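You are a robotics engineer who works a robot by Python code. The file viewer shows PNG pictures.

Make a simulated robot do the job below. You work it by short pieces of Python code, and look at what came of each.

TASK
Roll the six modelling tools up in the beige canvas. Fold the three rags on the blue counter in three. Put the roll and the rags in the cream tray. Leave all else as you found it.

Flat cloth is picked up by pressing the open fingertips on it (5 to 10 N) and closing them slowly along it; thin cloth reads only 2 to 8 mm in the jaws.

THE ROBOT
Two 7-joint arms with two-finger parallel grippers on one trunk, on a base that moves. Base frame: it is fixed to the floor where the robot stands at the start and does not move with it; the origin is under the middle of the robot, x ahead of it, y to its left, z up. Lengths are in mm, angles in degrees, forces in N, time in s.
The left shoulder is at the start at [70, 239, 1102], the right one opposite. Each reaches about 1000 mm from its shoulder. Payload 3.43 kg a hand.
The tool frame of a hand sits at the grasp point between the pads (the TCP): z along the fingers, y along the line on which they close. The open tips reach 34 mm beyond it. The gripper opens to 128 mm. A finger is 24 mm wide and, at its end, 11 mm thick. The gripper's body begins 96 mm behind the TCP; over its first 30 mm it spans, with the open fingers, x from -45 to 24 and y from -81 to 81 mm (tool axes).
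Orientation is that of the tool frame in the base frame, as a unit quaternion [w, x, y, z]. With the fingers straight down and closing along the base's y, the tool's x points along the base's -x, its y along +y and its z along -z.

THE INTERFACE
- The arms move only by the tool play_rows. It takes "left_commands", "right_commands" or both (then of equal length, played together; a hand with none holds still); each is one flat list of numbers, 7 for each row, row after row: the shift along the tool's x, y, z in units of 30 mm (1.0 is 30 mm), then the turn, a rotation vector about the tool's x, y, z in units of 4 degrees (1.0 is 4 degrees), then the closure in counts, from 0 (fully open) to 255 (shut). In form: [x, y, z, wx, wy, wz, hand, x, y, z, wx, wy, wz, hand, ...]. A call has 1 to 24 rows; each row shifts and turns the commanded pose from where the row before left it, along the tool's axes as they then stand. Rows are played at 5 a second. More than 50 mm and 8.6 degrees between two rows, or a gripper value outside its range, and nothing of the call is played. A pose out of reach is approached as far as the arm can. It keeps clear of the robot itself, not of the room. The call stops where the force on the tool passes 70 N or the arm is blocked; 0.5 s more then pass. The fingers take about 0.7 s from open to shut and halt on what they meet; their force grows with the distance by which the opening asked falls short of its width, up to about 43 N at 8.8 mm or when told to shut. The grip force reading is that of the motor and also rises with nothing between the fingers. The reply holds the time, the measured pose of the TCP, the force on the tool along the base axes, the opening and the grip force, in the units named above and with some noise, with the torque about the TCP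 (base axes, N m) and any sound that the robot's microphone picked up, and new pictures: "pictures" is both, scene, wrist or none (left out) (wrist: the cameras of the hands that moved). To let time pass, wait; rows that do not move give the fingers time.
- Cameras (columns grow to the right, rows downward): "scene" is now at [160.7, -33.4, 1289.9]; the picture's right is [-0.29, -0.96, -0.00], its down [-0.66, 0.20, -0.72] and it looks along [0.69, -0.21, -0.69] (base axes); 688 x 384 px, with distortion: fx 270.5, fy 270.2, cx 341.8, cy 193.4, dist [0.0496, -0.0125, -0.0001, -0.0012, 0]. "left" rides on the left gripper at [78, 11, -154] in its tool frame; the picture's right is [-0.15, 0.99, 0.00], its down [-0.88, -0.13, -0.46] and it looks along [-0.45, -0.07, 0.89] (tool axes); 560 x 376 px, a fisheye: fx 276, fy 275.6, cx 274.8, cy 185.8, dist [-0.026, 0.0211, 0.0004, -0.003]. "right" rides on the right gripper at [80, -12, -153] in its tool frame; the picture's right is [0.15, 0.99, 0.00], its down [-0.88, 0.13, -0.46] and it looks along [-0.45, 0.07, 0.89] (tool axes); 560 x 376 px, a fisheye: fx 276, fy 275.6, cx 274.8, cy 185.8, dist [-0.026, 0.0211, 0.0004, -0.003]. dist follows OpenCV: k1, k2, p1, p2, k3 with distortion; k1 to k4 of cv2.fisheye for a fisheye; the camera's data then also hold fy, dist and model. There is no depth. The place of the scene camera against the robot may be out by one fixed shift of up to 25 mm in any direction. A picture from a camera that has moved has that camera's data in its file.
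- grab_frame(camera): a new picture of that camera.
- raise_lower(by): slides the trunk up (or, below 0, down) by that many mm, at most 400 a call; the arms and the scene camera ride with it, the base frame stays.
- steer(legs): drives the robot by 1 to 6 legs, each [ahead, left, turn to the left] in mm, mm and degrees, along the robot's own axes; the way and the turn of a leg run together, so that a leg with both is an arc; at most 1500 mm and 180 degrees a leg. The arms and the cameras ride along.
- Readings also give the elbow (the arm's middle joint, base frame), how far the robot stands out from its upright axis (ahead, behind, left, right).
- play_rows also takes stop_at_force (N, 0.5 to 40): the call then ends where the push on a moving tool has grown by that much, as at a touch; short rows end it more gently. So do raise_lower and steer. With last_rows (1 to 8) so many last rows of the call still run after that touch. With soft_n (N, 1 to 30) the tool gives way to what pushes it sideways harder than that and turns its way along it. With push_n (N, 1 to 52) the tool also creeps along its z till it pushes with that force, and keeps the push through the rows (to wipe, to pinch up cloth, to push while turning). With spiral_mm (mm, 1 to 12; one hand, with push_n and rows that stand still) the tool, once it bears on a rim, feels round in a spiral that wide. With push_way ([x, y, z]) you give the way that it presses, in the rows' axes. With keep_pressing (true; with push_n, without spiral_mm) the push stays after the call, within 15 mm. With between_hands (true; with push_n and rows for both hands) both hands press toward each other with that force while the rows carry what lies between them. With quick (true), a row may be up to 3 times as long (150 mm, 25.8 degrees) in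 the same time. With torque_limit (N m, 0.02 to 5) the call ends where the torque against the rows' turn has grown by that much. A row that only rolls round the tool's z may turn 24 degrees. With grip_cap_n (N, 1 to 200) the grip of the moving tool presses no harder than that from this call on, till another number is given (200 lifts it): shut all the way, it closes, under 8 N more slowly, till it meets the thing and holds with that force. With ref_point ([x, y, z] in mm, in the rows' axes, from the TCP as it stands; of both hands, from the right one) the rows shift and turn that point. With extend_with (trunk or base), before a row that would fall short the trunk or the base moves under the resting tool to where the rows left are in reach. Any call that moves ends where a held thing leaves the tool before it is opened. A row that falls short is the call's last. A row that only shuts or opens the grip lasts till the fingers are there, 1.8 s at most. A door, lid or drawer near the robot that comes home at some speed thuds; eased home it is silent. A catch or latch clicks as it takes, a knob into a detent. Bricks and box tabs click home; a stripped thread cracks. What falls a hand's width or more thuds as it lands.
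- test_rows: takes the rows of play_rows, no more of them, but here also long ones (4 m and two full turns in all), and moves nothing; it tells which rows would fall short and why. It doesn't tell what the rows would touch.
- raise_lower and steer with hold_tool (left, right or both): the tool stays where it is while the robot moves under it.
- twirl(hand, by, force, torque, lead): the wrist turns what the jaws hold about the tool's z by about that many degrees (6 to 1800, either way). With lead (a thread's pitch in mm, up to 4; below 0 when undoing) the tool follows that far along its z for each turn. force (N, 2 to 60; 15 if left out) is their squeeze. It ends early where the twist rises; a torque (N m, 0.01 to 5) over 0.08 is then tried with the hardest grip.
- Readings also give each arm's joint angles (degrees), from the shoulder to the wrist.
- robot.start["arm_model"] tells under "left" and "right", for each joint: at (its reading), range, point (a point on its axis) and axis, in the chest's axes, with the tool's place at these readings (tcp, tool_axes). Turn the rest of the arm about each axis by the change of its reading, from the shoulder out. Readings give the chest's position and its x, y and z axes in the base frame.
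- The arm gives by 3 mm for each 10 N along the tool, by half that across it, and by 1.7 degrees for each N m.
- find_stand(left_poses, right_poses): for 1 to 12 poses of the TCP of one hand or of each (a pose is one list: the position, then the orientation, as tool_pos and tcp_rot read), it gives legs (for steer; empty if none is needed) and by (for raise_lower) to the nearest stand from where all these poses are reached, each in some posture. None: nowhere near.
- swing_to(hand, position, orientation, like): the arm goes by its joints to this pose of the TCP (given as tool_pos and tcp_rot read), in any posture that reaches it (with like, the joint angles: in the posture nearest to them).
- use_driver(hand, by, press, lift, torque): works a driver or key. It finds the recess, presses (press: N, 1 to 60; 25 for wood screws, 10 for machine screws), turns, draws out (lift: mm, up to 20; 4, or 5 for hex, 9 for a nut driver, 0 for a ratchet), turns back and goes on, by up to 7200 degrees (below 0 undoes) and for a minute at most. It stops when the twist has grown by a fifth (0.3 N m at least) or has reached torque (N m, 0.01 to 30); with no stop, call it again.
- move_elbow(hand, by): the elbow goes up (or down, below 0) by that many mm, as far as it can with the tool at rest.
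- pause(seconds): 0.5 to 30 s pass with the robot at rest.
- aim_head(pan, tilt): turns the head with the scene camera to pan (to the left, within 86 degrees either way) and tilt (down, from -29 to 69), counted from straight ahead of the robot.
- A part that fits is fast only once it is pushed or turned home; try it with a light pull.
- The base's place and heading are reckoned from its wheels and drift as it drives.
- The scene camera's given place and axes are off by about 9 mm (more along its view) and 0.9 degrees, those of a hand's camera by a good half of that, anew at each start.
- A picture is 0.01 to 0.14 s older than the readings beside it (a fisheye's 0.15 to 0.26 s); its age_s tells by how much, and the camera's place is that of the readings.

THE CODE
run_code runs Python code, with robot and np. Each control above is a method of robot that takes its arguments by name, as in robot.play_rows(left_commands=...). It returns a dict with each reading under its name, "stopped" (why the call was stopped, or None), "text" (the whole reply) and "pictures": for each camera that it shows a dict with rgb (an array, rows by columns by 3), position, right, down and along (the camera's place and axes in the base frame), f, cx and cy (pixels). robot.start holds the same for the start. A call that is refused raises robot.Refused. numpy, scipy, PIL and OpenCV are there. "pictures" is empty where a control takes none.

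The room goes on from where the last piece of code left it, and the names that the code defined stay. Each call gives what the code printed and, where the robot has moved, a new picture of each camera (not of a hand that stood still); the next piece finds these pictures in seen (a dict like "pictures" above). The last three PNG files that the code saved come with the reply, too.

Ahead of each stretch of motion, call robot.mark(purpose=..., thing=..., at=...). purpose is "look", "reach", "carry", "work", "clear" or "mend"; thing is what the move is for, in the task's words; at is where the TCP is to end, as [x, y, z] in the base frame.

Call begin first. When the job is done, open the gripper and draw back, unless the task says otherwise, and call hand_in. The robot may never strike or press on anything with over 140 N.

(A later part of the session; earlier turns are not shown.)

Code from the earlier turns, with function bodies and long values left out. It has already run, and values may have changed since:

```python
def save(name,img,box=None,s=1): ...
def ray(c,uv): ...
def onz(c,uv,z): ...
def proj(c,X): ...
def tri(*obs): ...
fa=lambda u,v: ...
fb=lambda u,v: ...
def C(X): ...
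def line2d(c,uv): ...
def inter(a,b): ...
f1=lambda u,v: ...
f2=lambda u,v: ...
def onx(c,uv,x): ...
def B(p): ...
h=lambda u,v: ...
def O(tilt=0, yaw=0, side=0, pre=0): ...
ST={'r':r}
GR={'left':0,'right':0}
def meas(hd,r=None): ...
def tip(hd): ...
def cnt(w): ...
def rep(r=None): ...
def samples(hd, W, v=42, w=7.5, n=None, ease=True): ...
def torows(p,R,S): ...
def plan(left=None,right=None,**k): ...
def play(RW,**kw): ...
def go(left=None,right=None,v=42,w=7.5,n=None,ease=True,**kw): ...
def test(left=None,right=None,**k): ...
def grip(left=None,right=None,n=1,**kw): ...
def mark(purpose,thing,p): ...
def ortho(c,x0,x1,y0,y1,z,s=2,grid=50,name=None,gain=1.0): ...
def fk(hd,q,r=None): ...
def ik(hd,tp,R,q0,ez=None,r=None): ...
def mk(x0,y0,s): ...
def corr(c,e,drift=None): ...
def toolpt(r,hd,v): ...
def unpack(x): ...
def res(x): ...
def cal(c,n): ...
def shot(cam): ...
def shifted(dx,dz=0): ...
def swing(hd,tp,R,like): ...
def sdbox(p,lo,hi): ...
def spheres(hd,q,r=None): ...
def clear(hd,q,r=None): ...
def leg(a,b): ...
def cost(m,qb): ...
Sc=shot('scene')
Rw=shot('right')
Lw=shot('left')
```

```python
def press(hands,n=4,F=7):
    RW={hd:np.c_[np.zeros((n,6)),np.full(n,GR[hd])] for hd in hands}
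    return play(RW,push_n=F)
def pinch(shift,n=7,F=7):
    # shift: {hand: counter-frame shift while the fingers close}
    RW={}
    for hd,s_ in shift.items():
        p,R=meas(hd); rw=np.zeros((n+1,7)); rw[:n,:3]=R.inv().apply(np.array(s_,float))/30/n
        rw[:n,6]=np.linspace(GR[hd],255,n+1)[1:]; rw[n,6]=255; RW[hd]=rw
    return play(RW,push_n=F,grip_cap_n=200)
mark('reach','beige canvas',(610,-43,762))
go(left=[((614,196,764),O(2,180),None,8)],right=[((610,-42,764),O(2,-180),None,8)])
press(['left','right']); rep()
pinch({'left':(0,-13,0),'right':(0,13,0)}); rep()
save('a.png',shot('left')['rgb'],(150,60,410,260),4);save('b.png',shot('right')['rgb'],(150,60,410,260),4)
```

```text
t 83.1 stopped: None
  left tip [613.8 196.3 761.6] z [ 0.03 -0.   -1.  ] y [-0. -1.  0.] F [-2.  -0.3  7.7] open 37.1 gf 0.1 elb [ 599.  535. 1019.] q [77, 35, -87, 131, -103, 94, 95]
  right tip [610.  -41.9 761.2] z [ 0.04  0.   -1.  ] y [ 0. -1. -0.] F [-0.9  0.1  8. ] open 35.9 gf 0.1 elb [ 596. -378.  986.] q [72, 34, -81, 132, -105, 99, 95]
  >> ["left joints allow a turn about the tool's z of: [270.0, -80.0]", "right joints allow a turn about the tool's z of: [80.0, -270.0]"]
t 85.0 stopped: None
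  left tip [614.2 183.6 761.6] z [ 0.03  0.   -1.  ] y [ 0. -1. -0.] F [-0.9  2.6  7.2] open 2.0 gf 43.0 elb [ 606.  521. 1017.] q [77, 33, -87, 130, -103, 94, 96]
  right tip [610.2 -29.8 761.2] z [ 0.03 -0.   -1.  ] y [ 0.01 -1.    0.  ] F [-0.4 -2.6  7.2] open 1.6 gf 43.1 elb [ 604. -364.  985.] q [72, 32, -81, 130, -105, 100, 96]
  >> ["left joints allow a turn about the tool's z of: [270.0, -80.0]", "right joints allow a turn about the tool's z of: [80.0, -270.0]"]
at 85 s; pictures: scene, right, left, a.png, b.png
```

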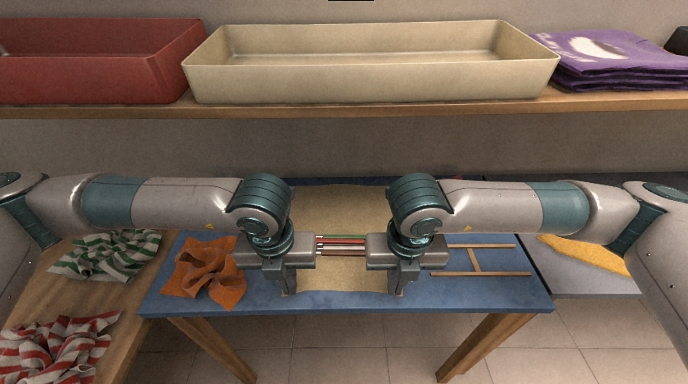

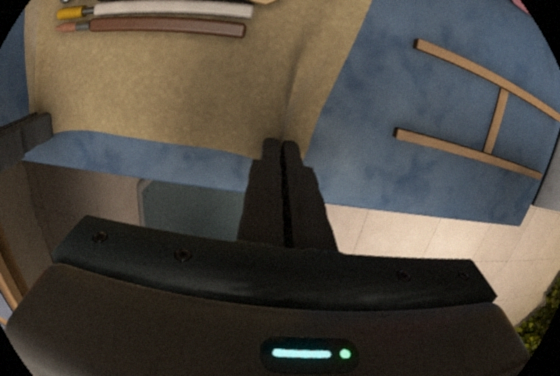

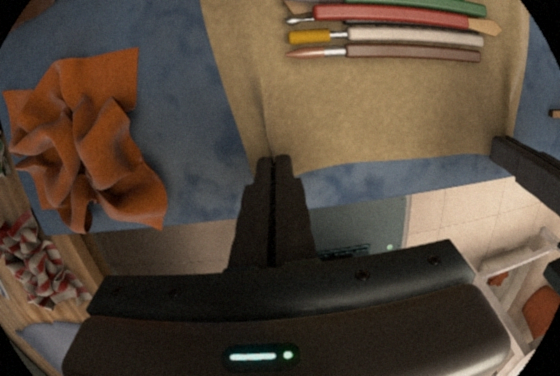

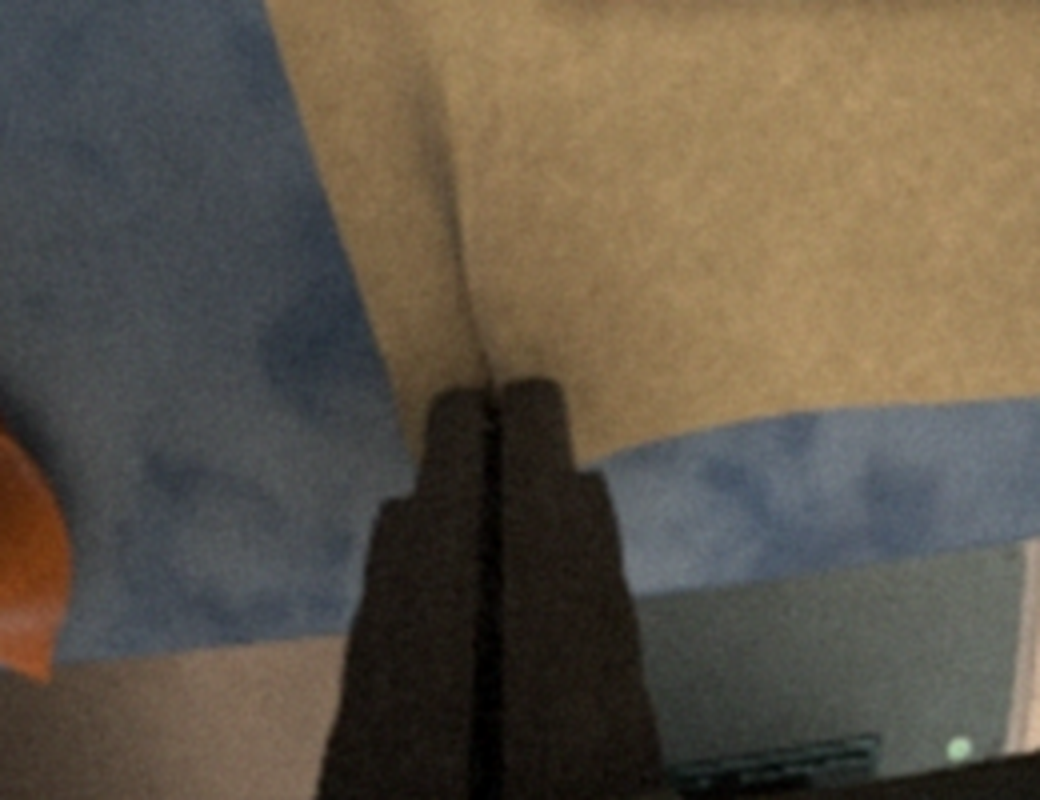

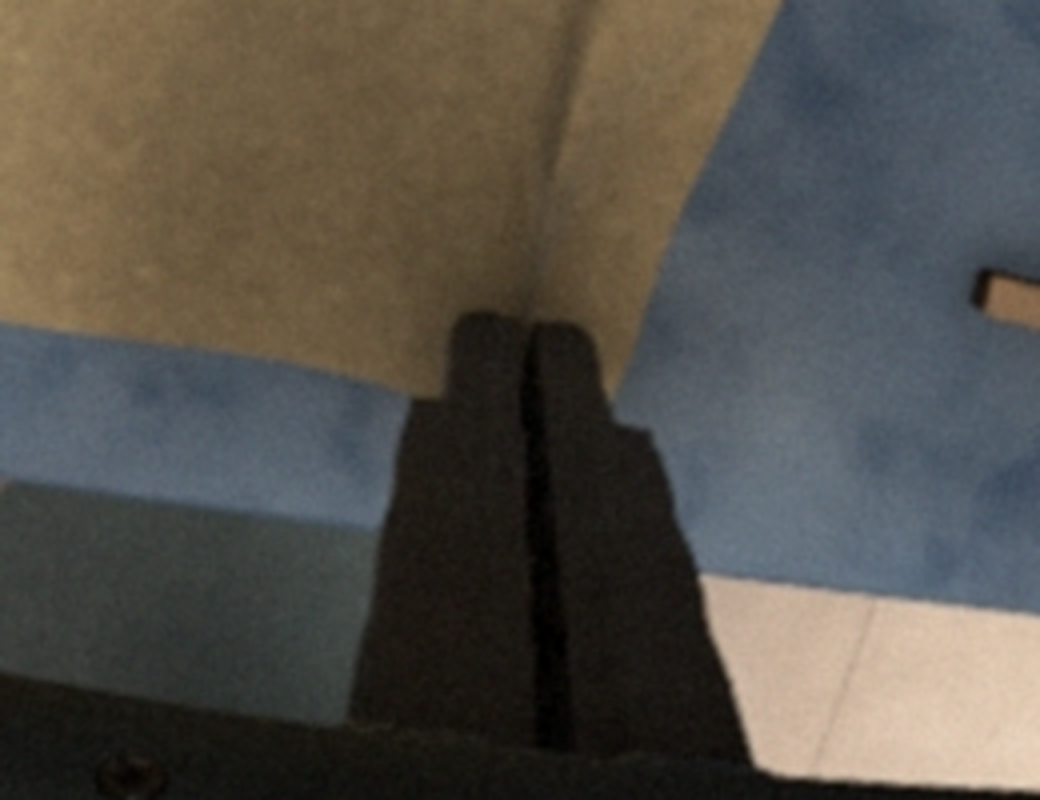

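```python
mark('work','beige canvas',(735,77,795))
arc=[(618,782,3),(637,808,4),(670,821,6),(708,815,9),(733,797,11)]
go(left=[((x,184,z),O(t,180)) for x,z,t in arc],right=[((x,-30,z),O(t,-180)) for x,z,t in arc],v=18)
rep()
save('a.png',shot('left')['rgb'],(80,0,560,290),3);save('b.png',shot('right')['rgb'],(0,0,480,290),3)
save('c.png',shot('scene')['rgb'],(230,170,450,320),6)
```

```text
t 87.7 stopped: None
  left tip [732.8 183.1 794.5] z [ 0.19  0.   -0.98] y [ 0. -1. -0.] F [-1.6  0.4  0.7] open 2.0 gf 43.2 elb [ 615.  514. 1043.] q [81, 32, -85, 118, -108, 93, 84]
  right tip [732.8 -29.5 795. ] z [ 0.19  0.   -0.98] y [-0. -1. -0.] F [-0.1  0.1  0.6] open 1.6 gf 43.7 elb [ 616. -362. 1032.] q [79, 31, -82, 118, -109, 95, 84]
  >> ["left joints allow a turn about the tool's z of: [260.0, -90.0]", "right joints allow a turn about the tool's z of: [90.0, -260.0]"]
at 88 s; pictures: scene, right, left, a.png, b.png, c.png
```

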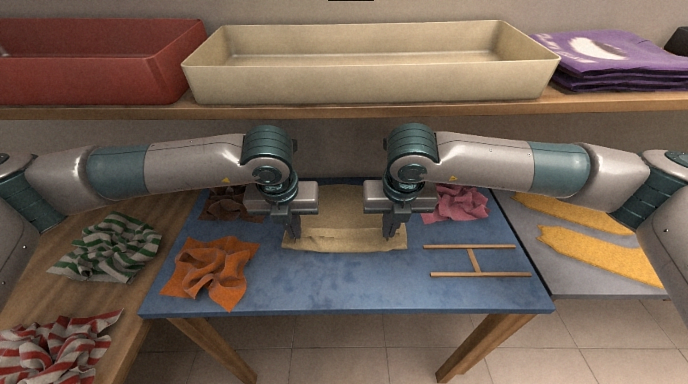

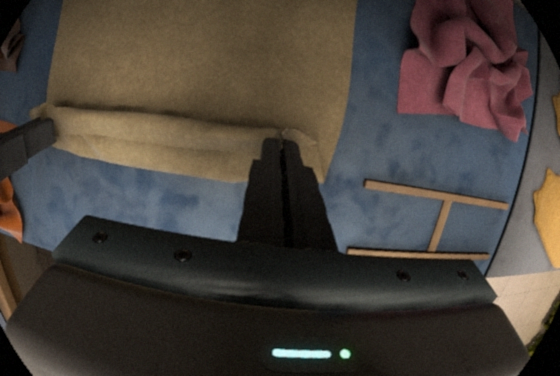

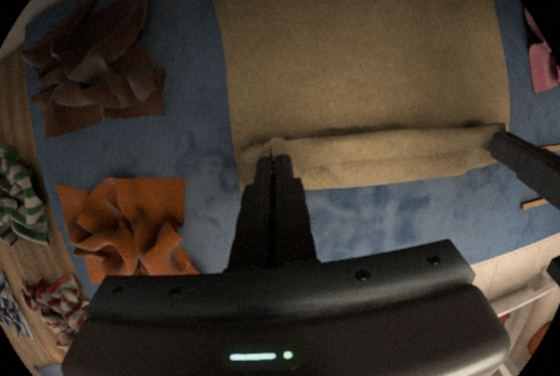

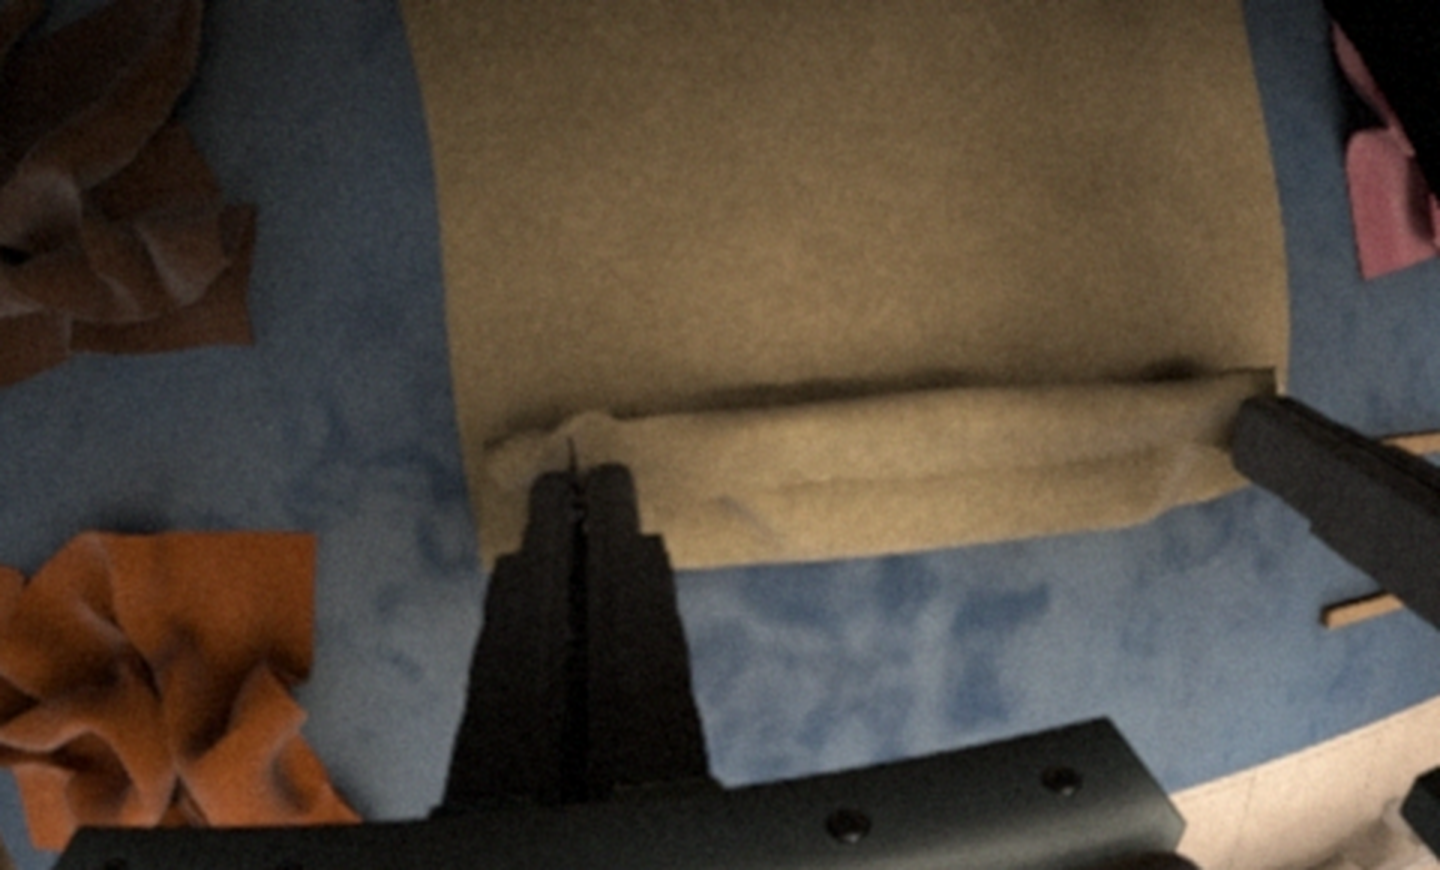

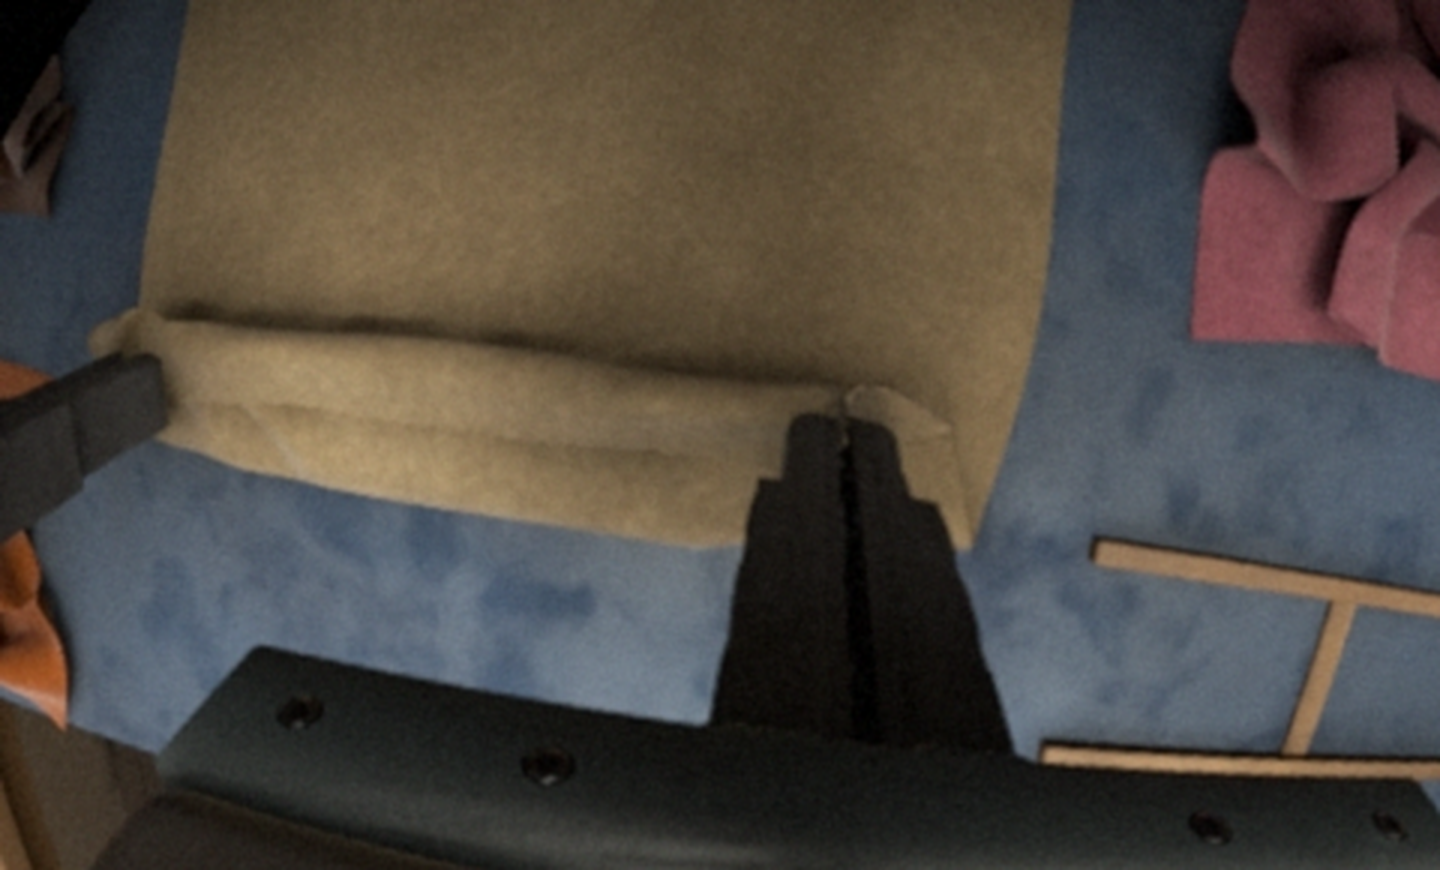

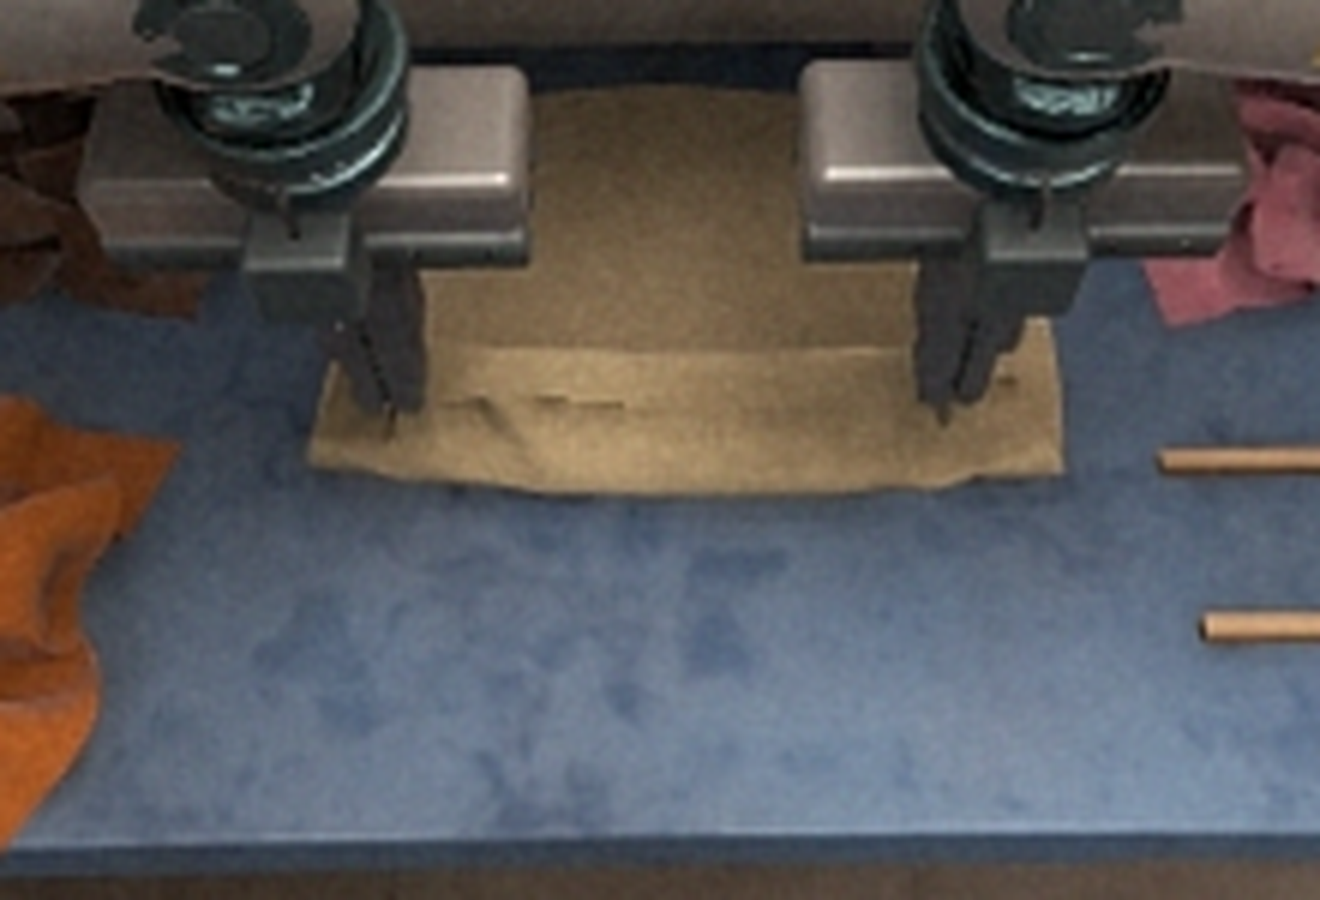

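```python
Lw=shot('left');Rw=shot('right');Sc=shot('scene')
ortho(Lw,660,860,-120,260,785,3.5,20,'a.png',1.3);ortho(Rw,660,860,-120,260,785,3.5,20,'b.png',1.3);ortho(Sc,640,980,-120,260,764,3,20,'c.png',1.2)
```

```text
at 88 s; pictures: a.png, b.png, c.png
```

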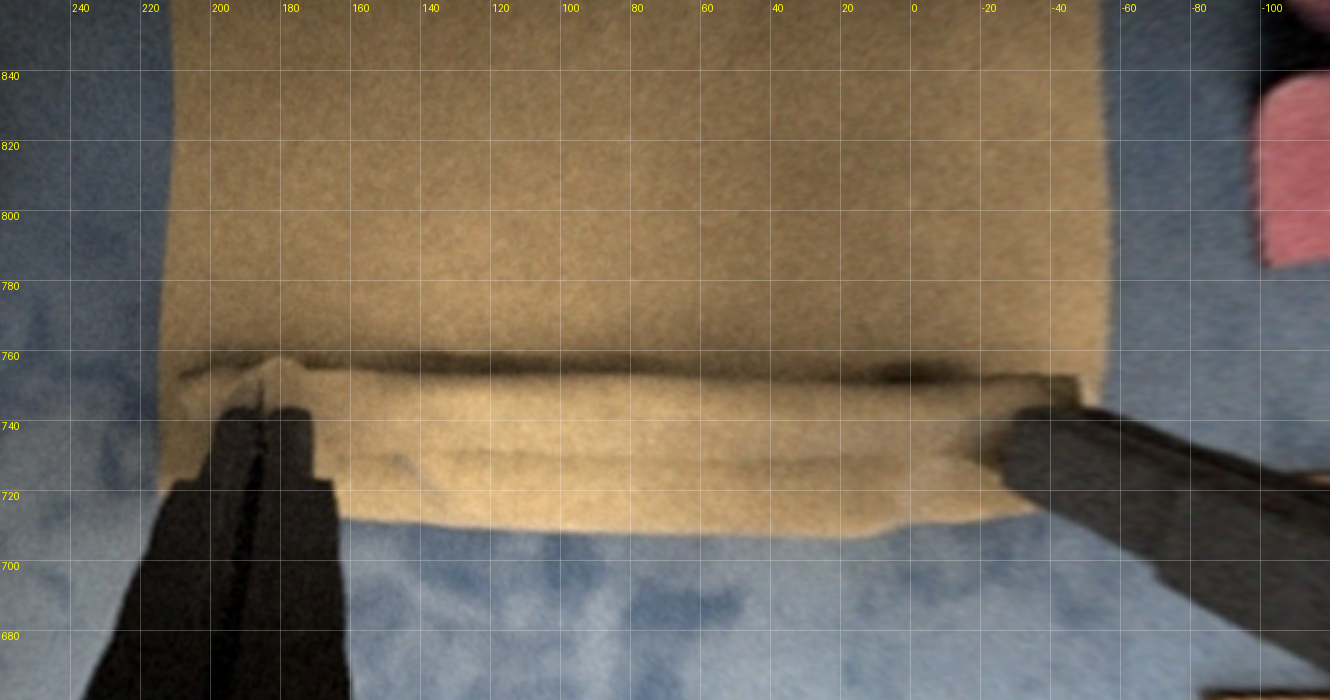

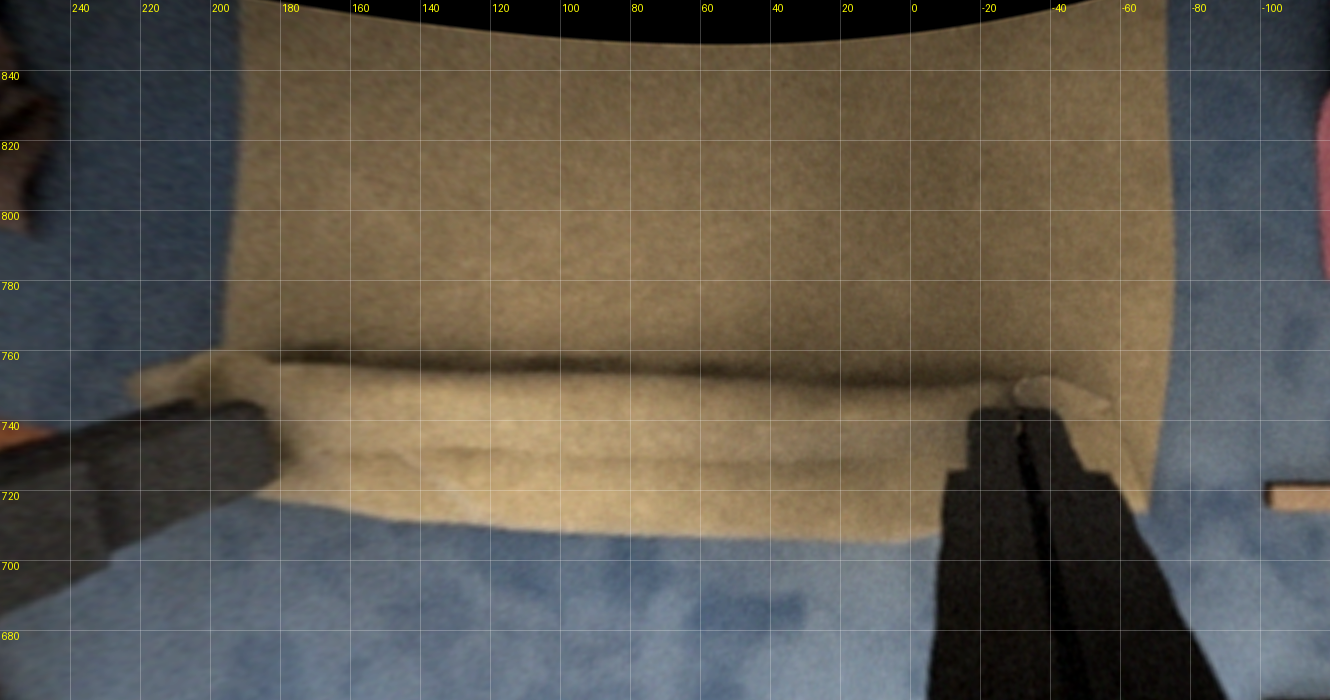

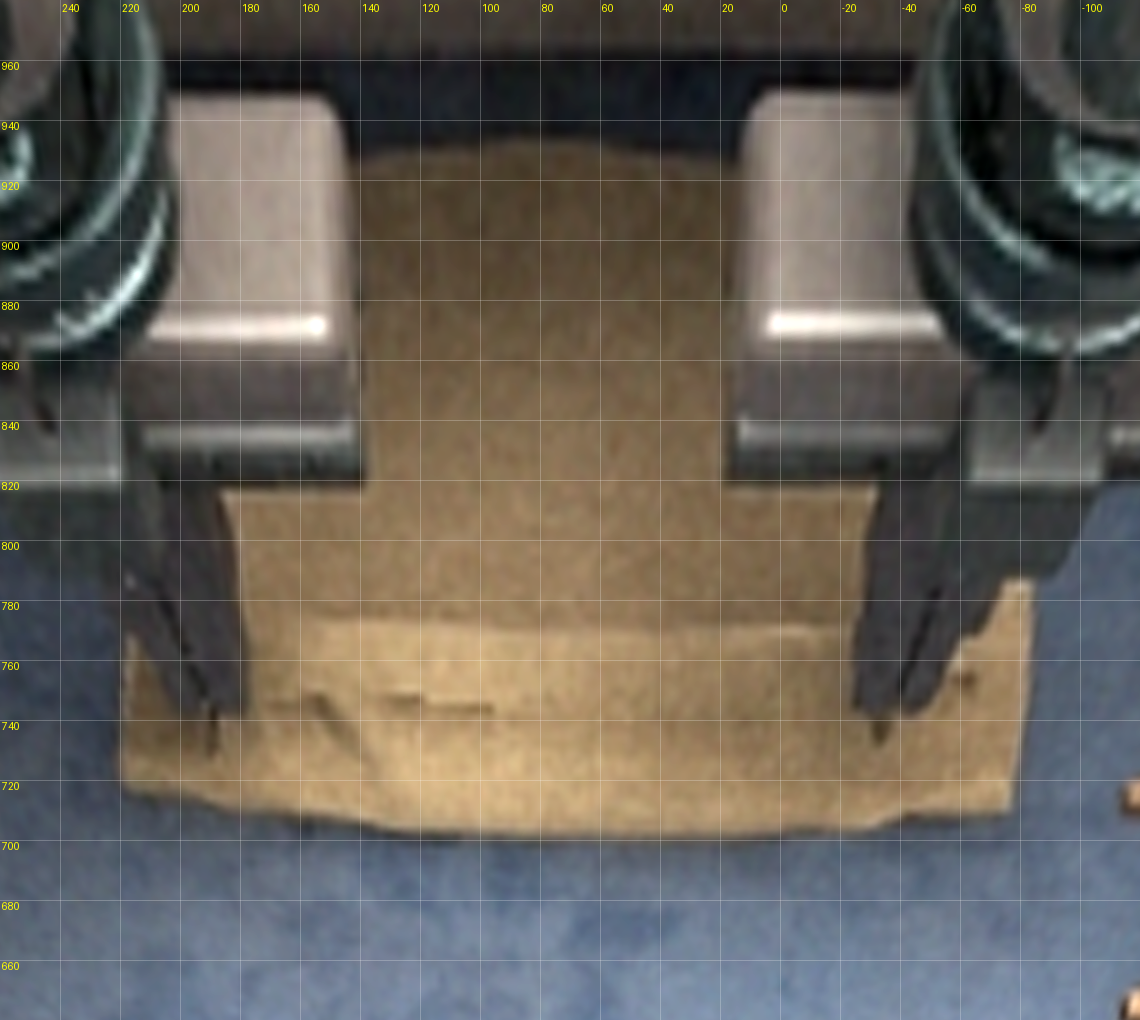

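```python
mark('work','beige canvas',(750,77,768))
arc=[(744,783,12),(750,768,13)]
go(left=[((x,184,z),O(t,180)) for x,z,t in arc],right=[((x,-30,z),O(t,-180)) for x,z,t in arc],v=9)
rep()
mark('clear','beige canvas',(735,77,815))
grip(22,22,n=2)
go(left=[((752,185,790),None),((738,180,815),O(12,165,pre=-5),40)],right=[((752,-31,790),None),((738,-28,815),O(12,-165,pre=-5),40)],v=16)
rep()
Lw=shot('left');Rw=shot('right');Sc=shot('scene')
ortho(Lw,660,860,-120,260,778,3.5,20,'a.png',1.3);ortho(Rw,660,860,-120,260,778,3.5,20,'b.png',1.3);save('c.png',Sc['rgb'],(230,170,450,320),6)
```

```text
t 89.2 stopped: None
  left tip [750.3 182.8 770.2] z [ 0.23 -0.01 -0.97] y [ 0.   -1.    0.01] F [-0.3 -1.8  4.2] open 2.0 gf 43.1 elb [ 612.  515. 1031.] q [79, 32, -87, 116, -113, 90, 83]
  right tip [750.  -29.2 769.5] z [ 0.22  0.   -0.97] y [ 0. -1. -0.] F [-0.4  2.5  3.8] open 1.6 gf 43.2 elb [ 614. -360. 1017.] q [77, 31, -84, 116, -114, 92, 83]
  >> ["left joints allow a turn about the tool's z of: [260.0, -100.0]", "right joints allow a turn about the tool's z of: [100.0, -260.0]"]
t 97.4 stopped: None
  left tip [738.4 181.6 812.5] z [ 0.3  -0.02 -0.95] y [-0.25 -0.97 -0.06] F [-0.4  0.4 -0.2] open 40.2 gf 0.3 elb [ 613.  522. 1059.] q [83, 33, -86, 122, -112, 91, 73]
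  right tip [738.2 -27.7 814.9] z [ 0.29  0.02 -0.96] y [ 0.25 -0.97  0.06] F [0.4 0.1 0.1] open 40.6 gf 0.1 elb [ 615. -367. 1046.] q [81, 32, -83, 122, -113, 94, 72]
  >> ["left joints allow a turn about the tool's z of: [250.0, -110.0]", "right joints allow a turn about the tool's z of: [110.0, -250.0]"]
at 97 s; pictures: scene, right, left, a.png, b.png, c.png
```

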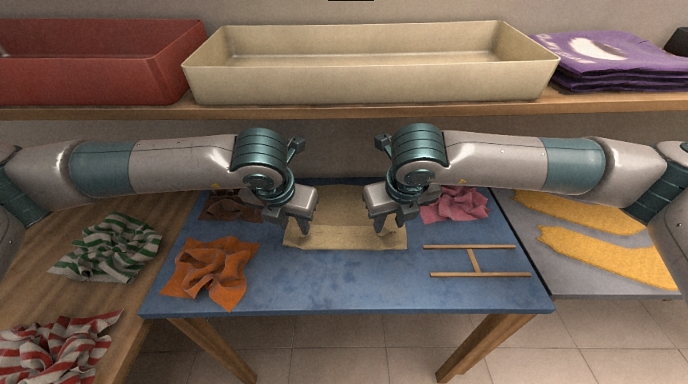

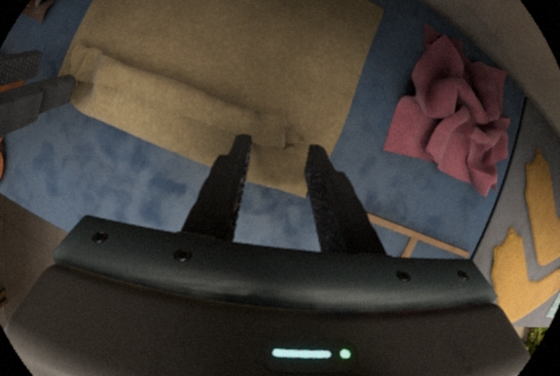

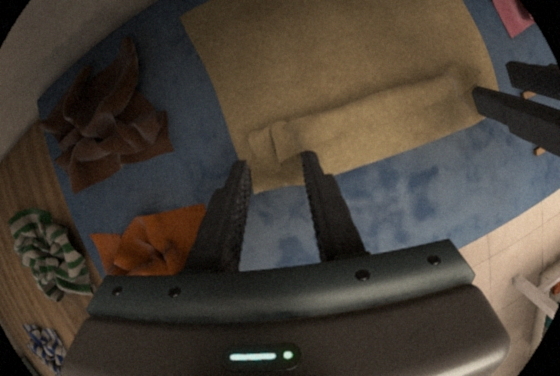

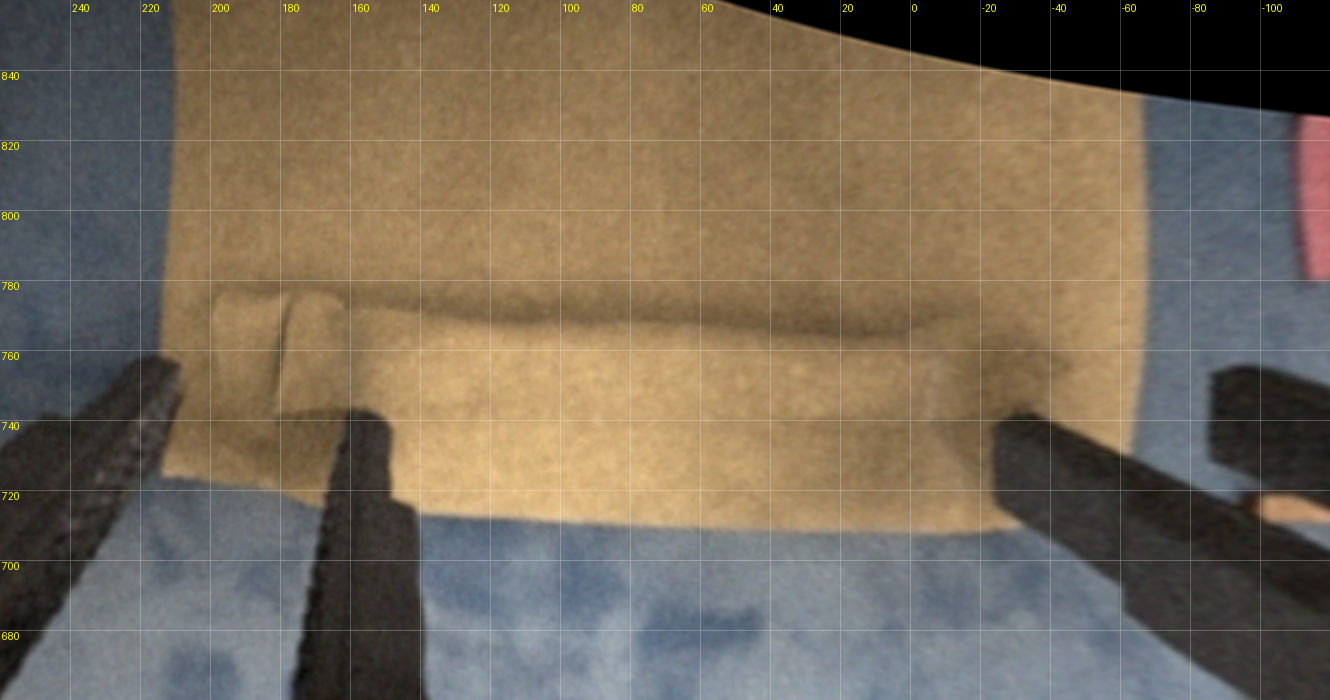

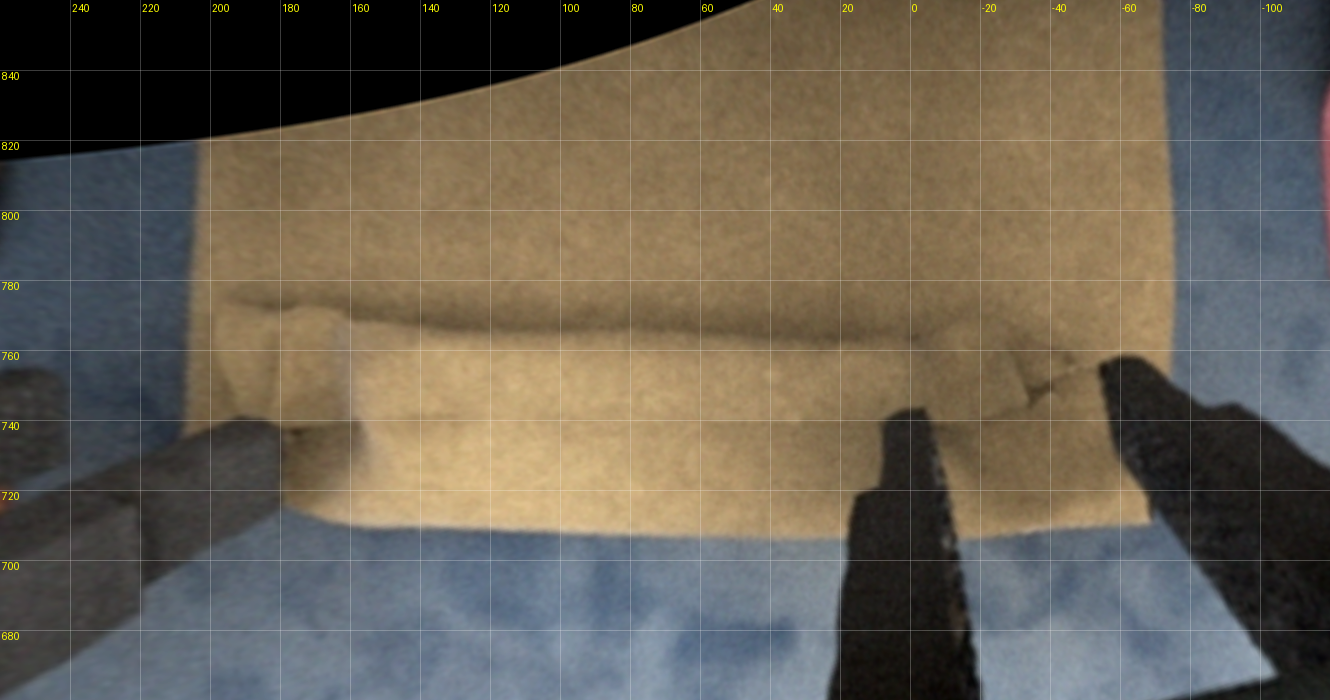

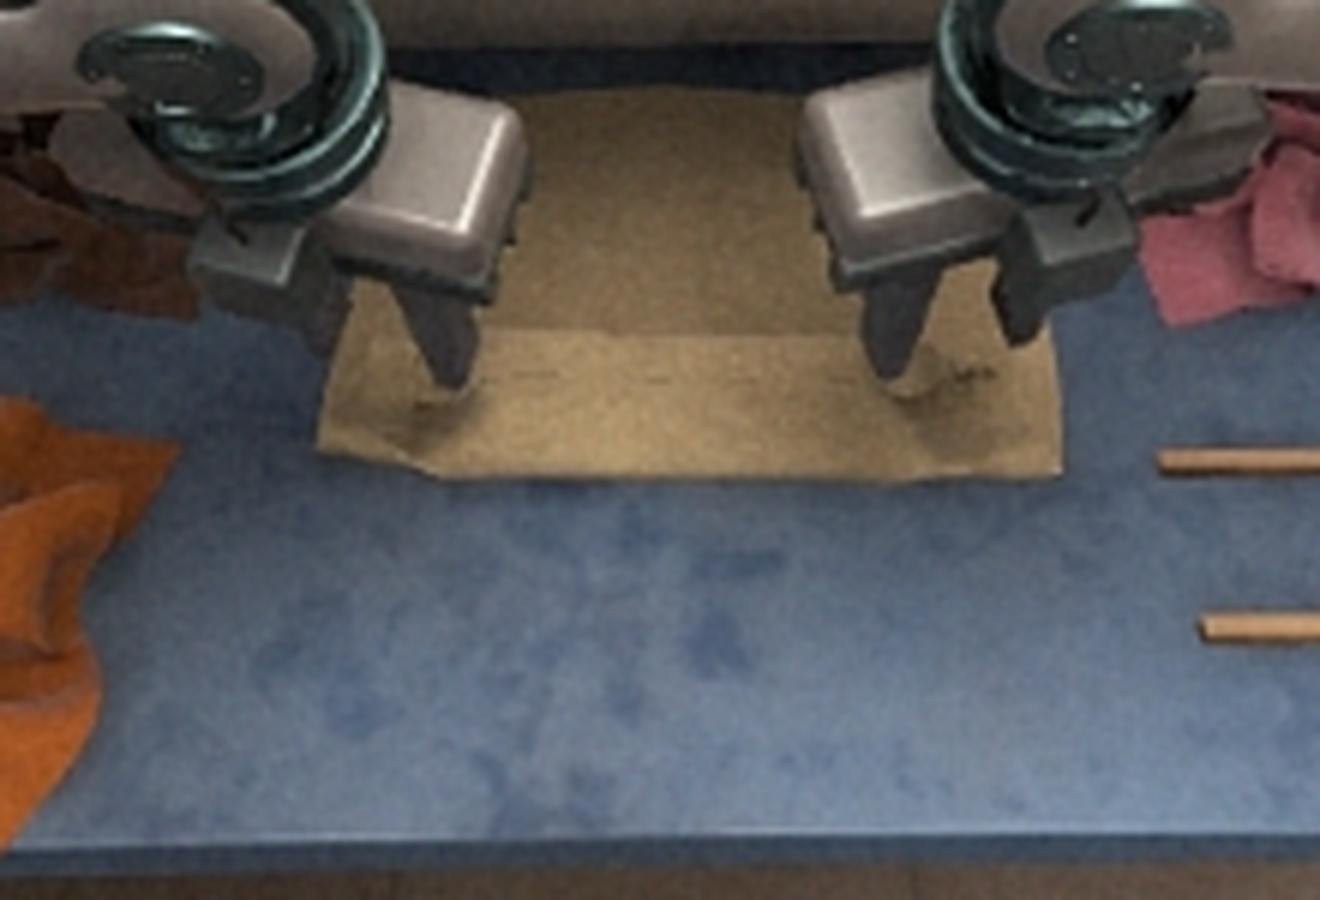

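```python
YH={'left':100,'right':35}; YAW={'left':90,'right':-90}
def rp(hd,cx,cz,tilt,wd=None,e=6,v=None,lean=45):
    R=O(tilt,YAW[hd],pre=-lean); p=np.array([cx,YH[hd],cz])+R.apply([0,0,e])
    return (p,R,wd) if v is None else (p,R,wd,v)
Wl=[((737,135,812),O(10,115,pre=-28),66),rp('left',737,800,0,76),rp('left',737,776,0,76,v=10)]
Wr=[((737,5,812),O(10,-115,pre=-28),66),rp('right',737,800,0,76),rp('right',737,776,0,76,v=10)]
test(Wl,Wr)
mark('reach','beige canvas',(737,68,772))
go(Wl,Wr); rep()
save('a.png',shot('left')['rgb'],(80,0,560,290),3);save('b.png',shot('right')['rgb'],(0,0,480,290),3)
save('c.png',shot('scene')['rgb'],(230,170,450,320),6)
```

```text
15 rows; every row is in reach
t 100.9 stopped: None
  left tip [737.   96.  771.8] z [-0.01 -0.71 -0.71] y [-1.    0.    0.01] F [0.2 1.4 0.8] open 77.2 gf 0.0 elb [ 564.  577. 1003.] q [73, 42, -87, 107, -80, 46, -36]
  right tip [737.3  39.2 772. ] z [ 0.    0.71 -0.7 ] y [ 1. -0.  0.] F [0.3 0.6 0.7] open 76.4 gf 0.1 elb [ 554. -438.  994.] q [70, 44, -84, 107, -81, 48, -37]
  >> ["left joints allow a turn about the tool's z of: [130.0, -280.0]", "right joints allow a turn about the tool's z of: [280.0, -130.0]"]
at 101 s; pictures: scene, right, left, a.png, b.png, c.png
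```

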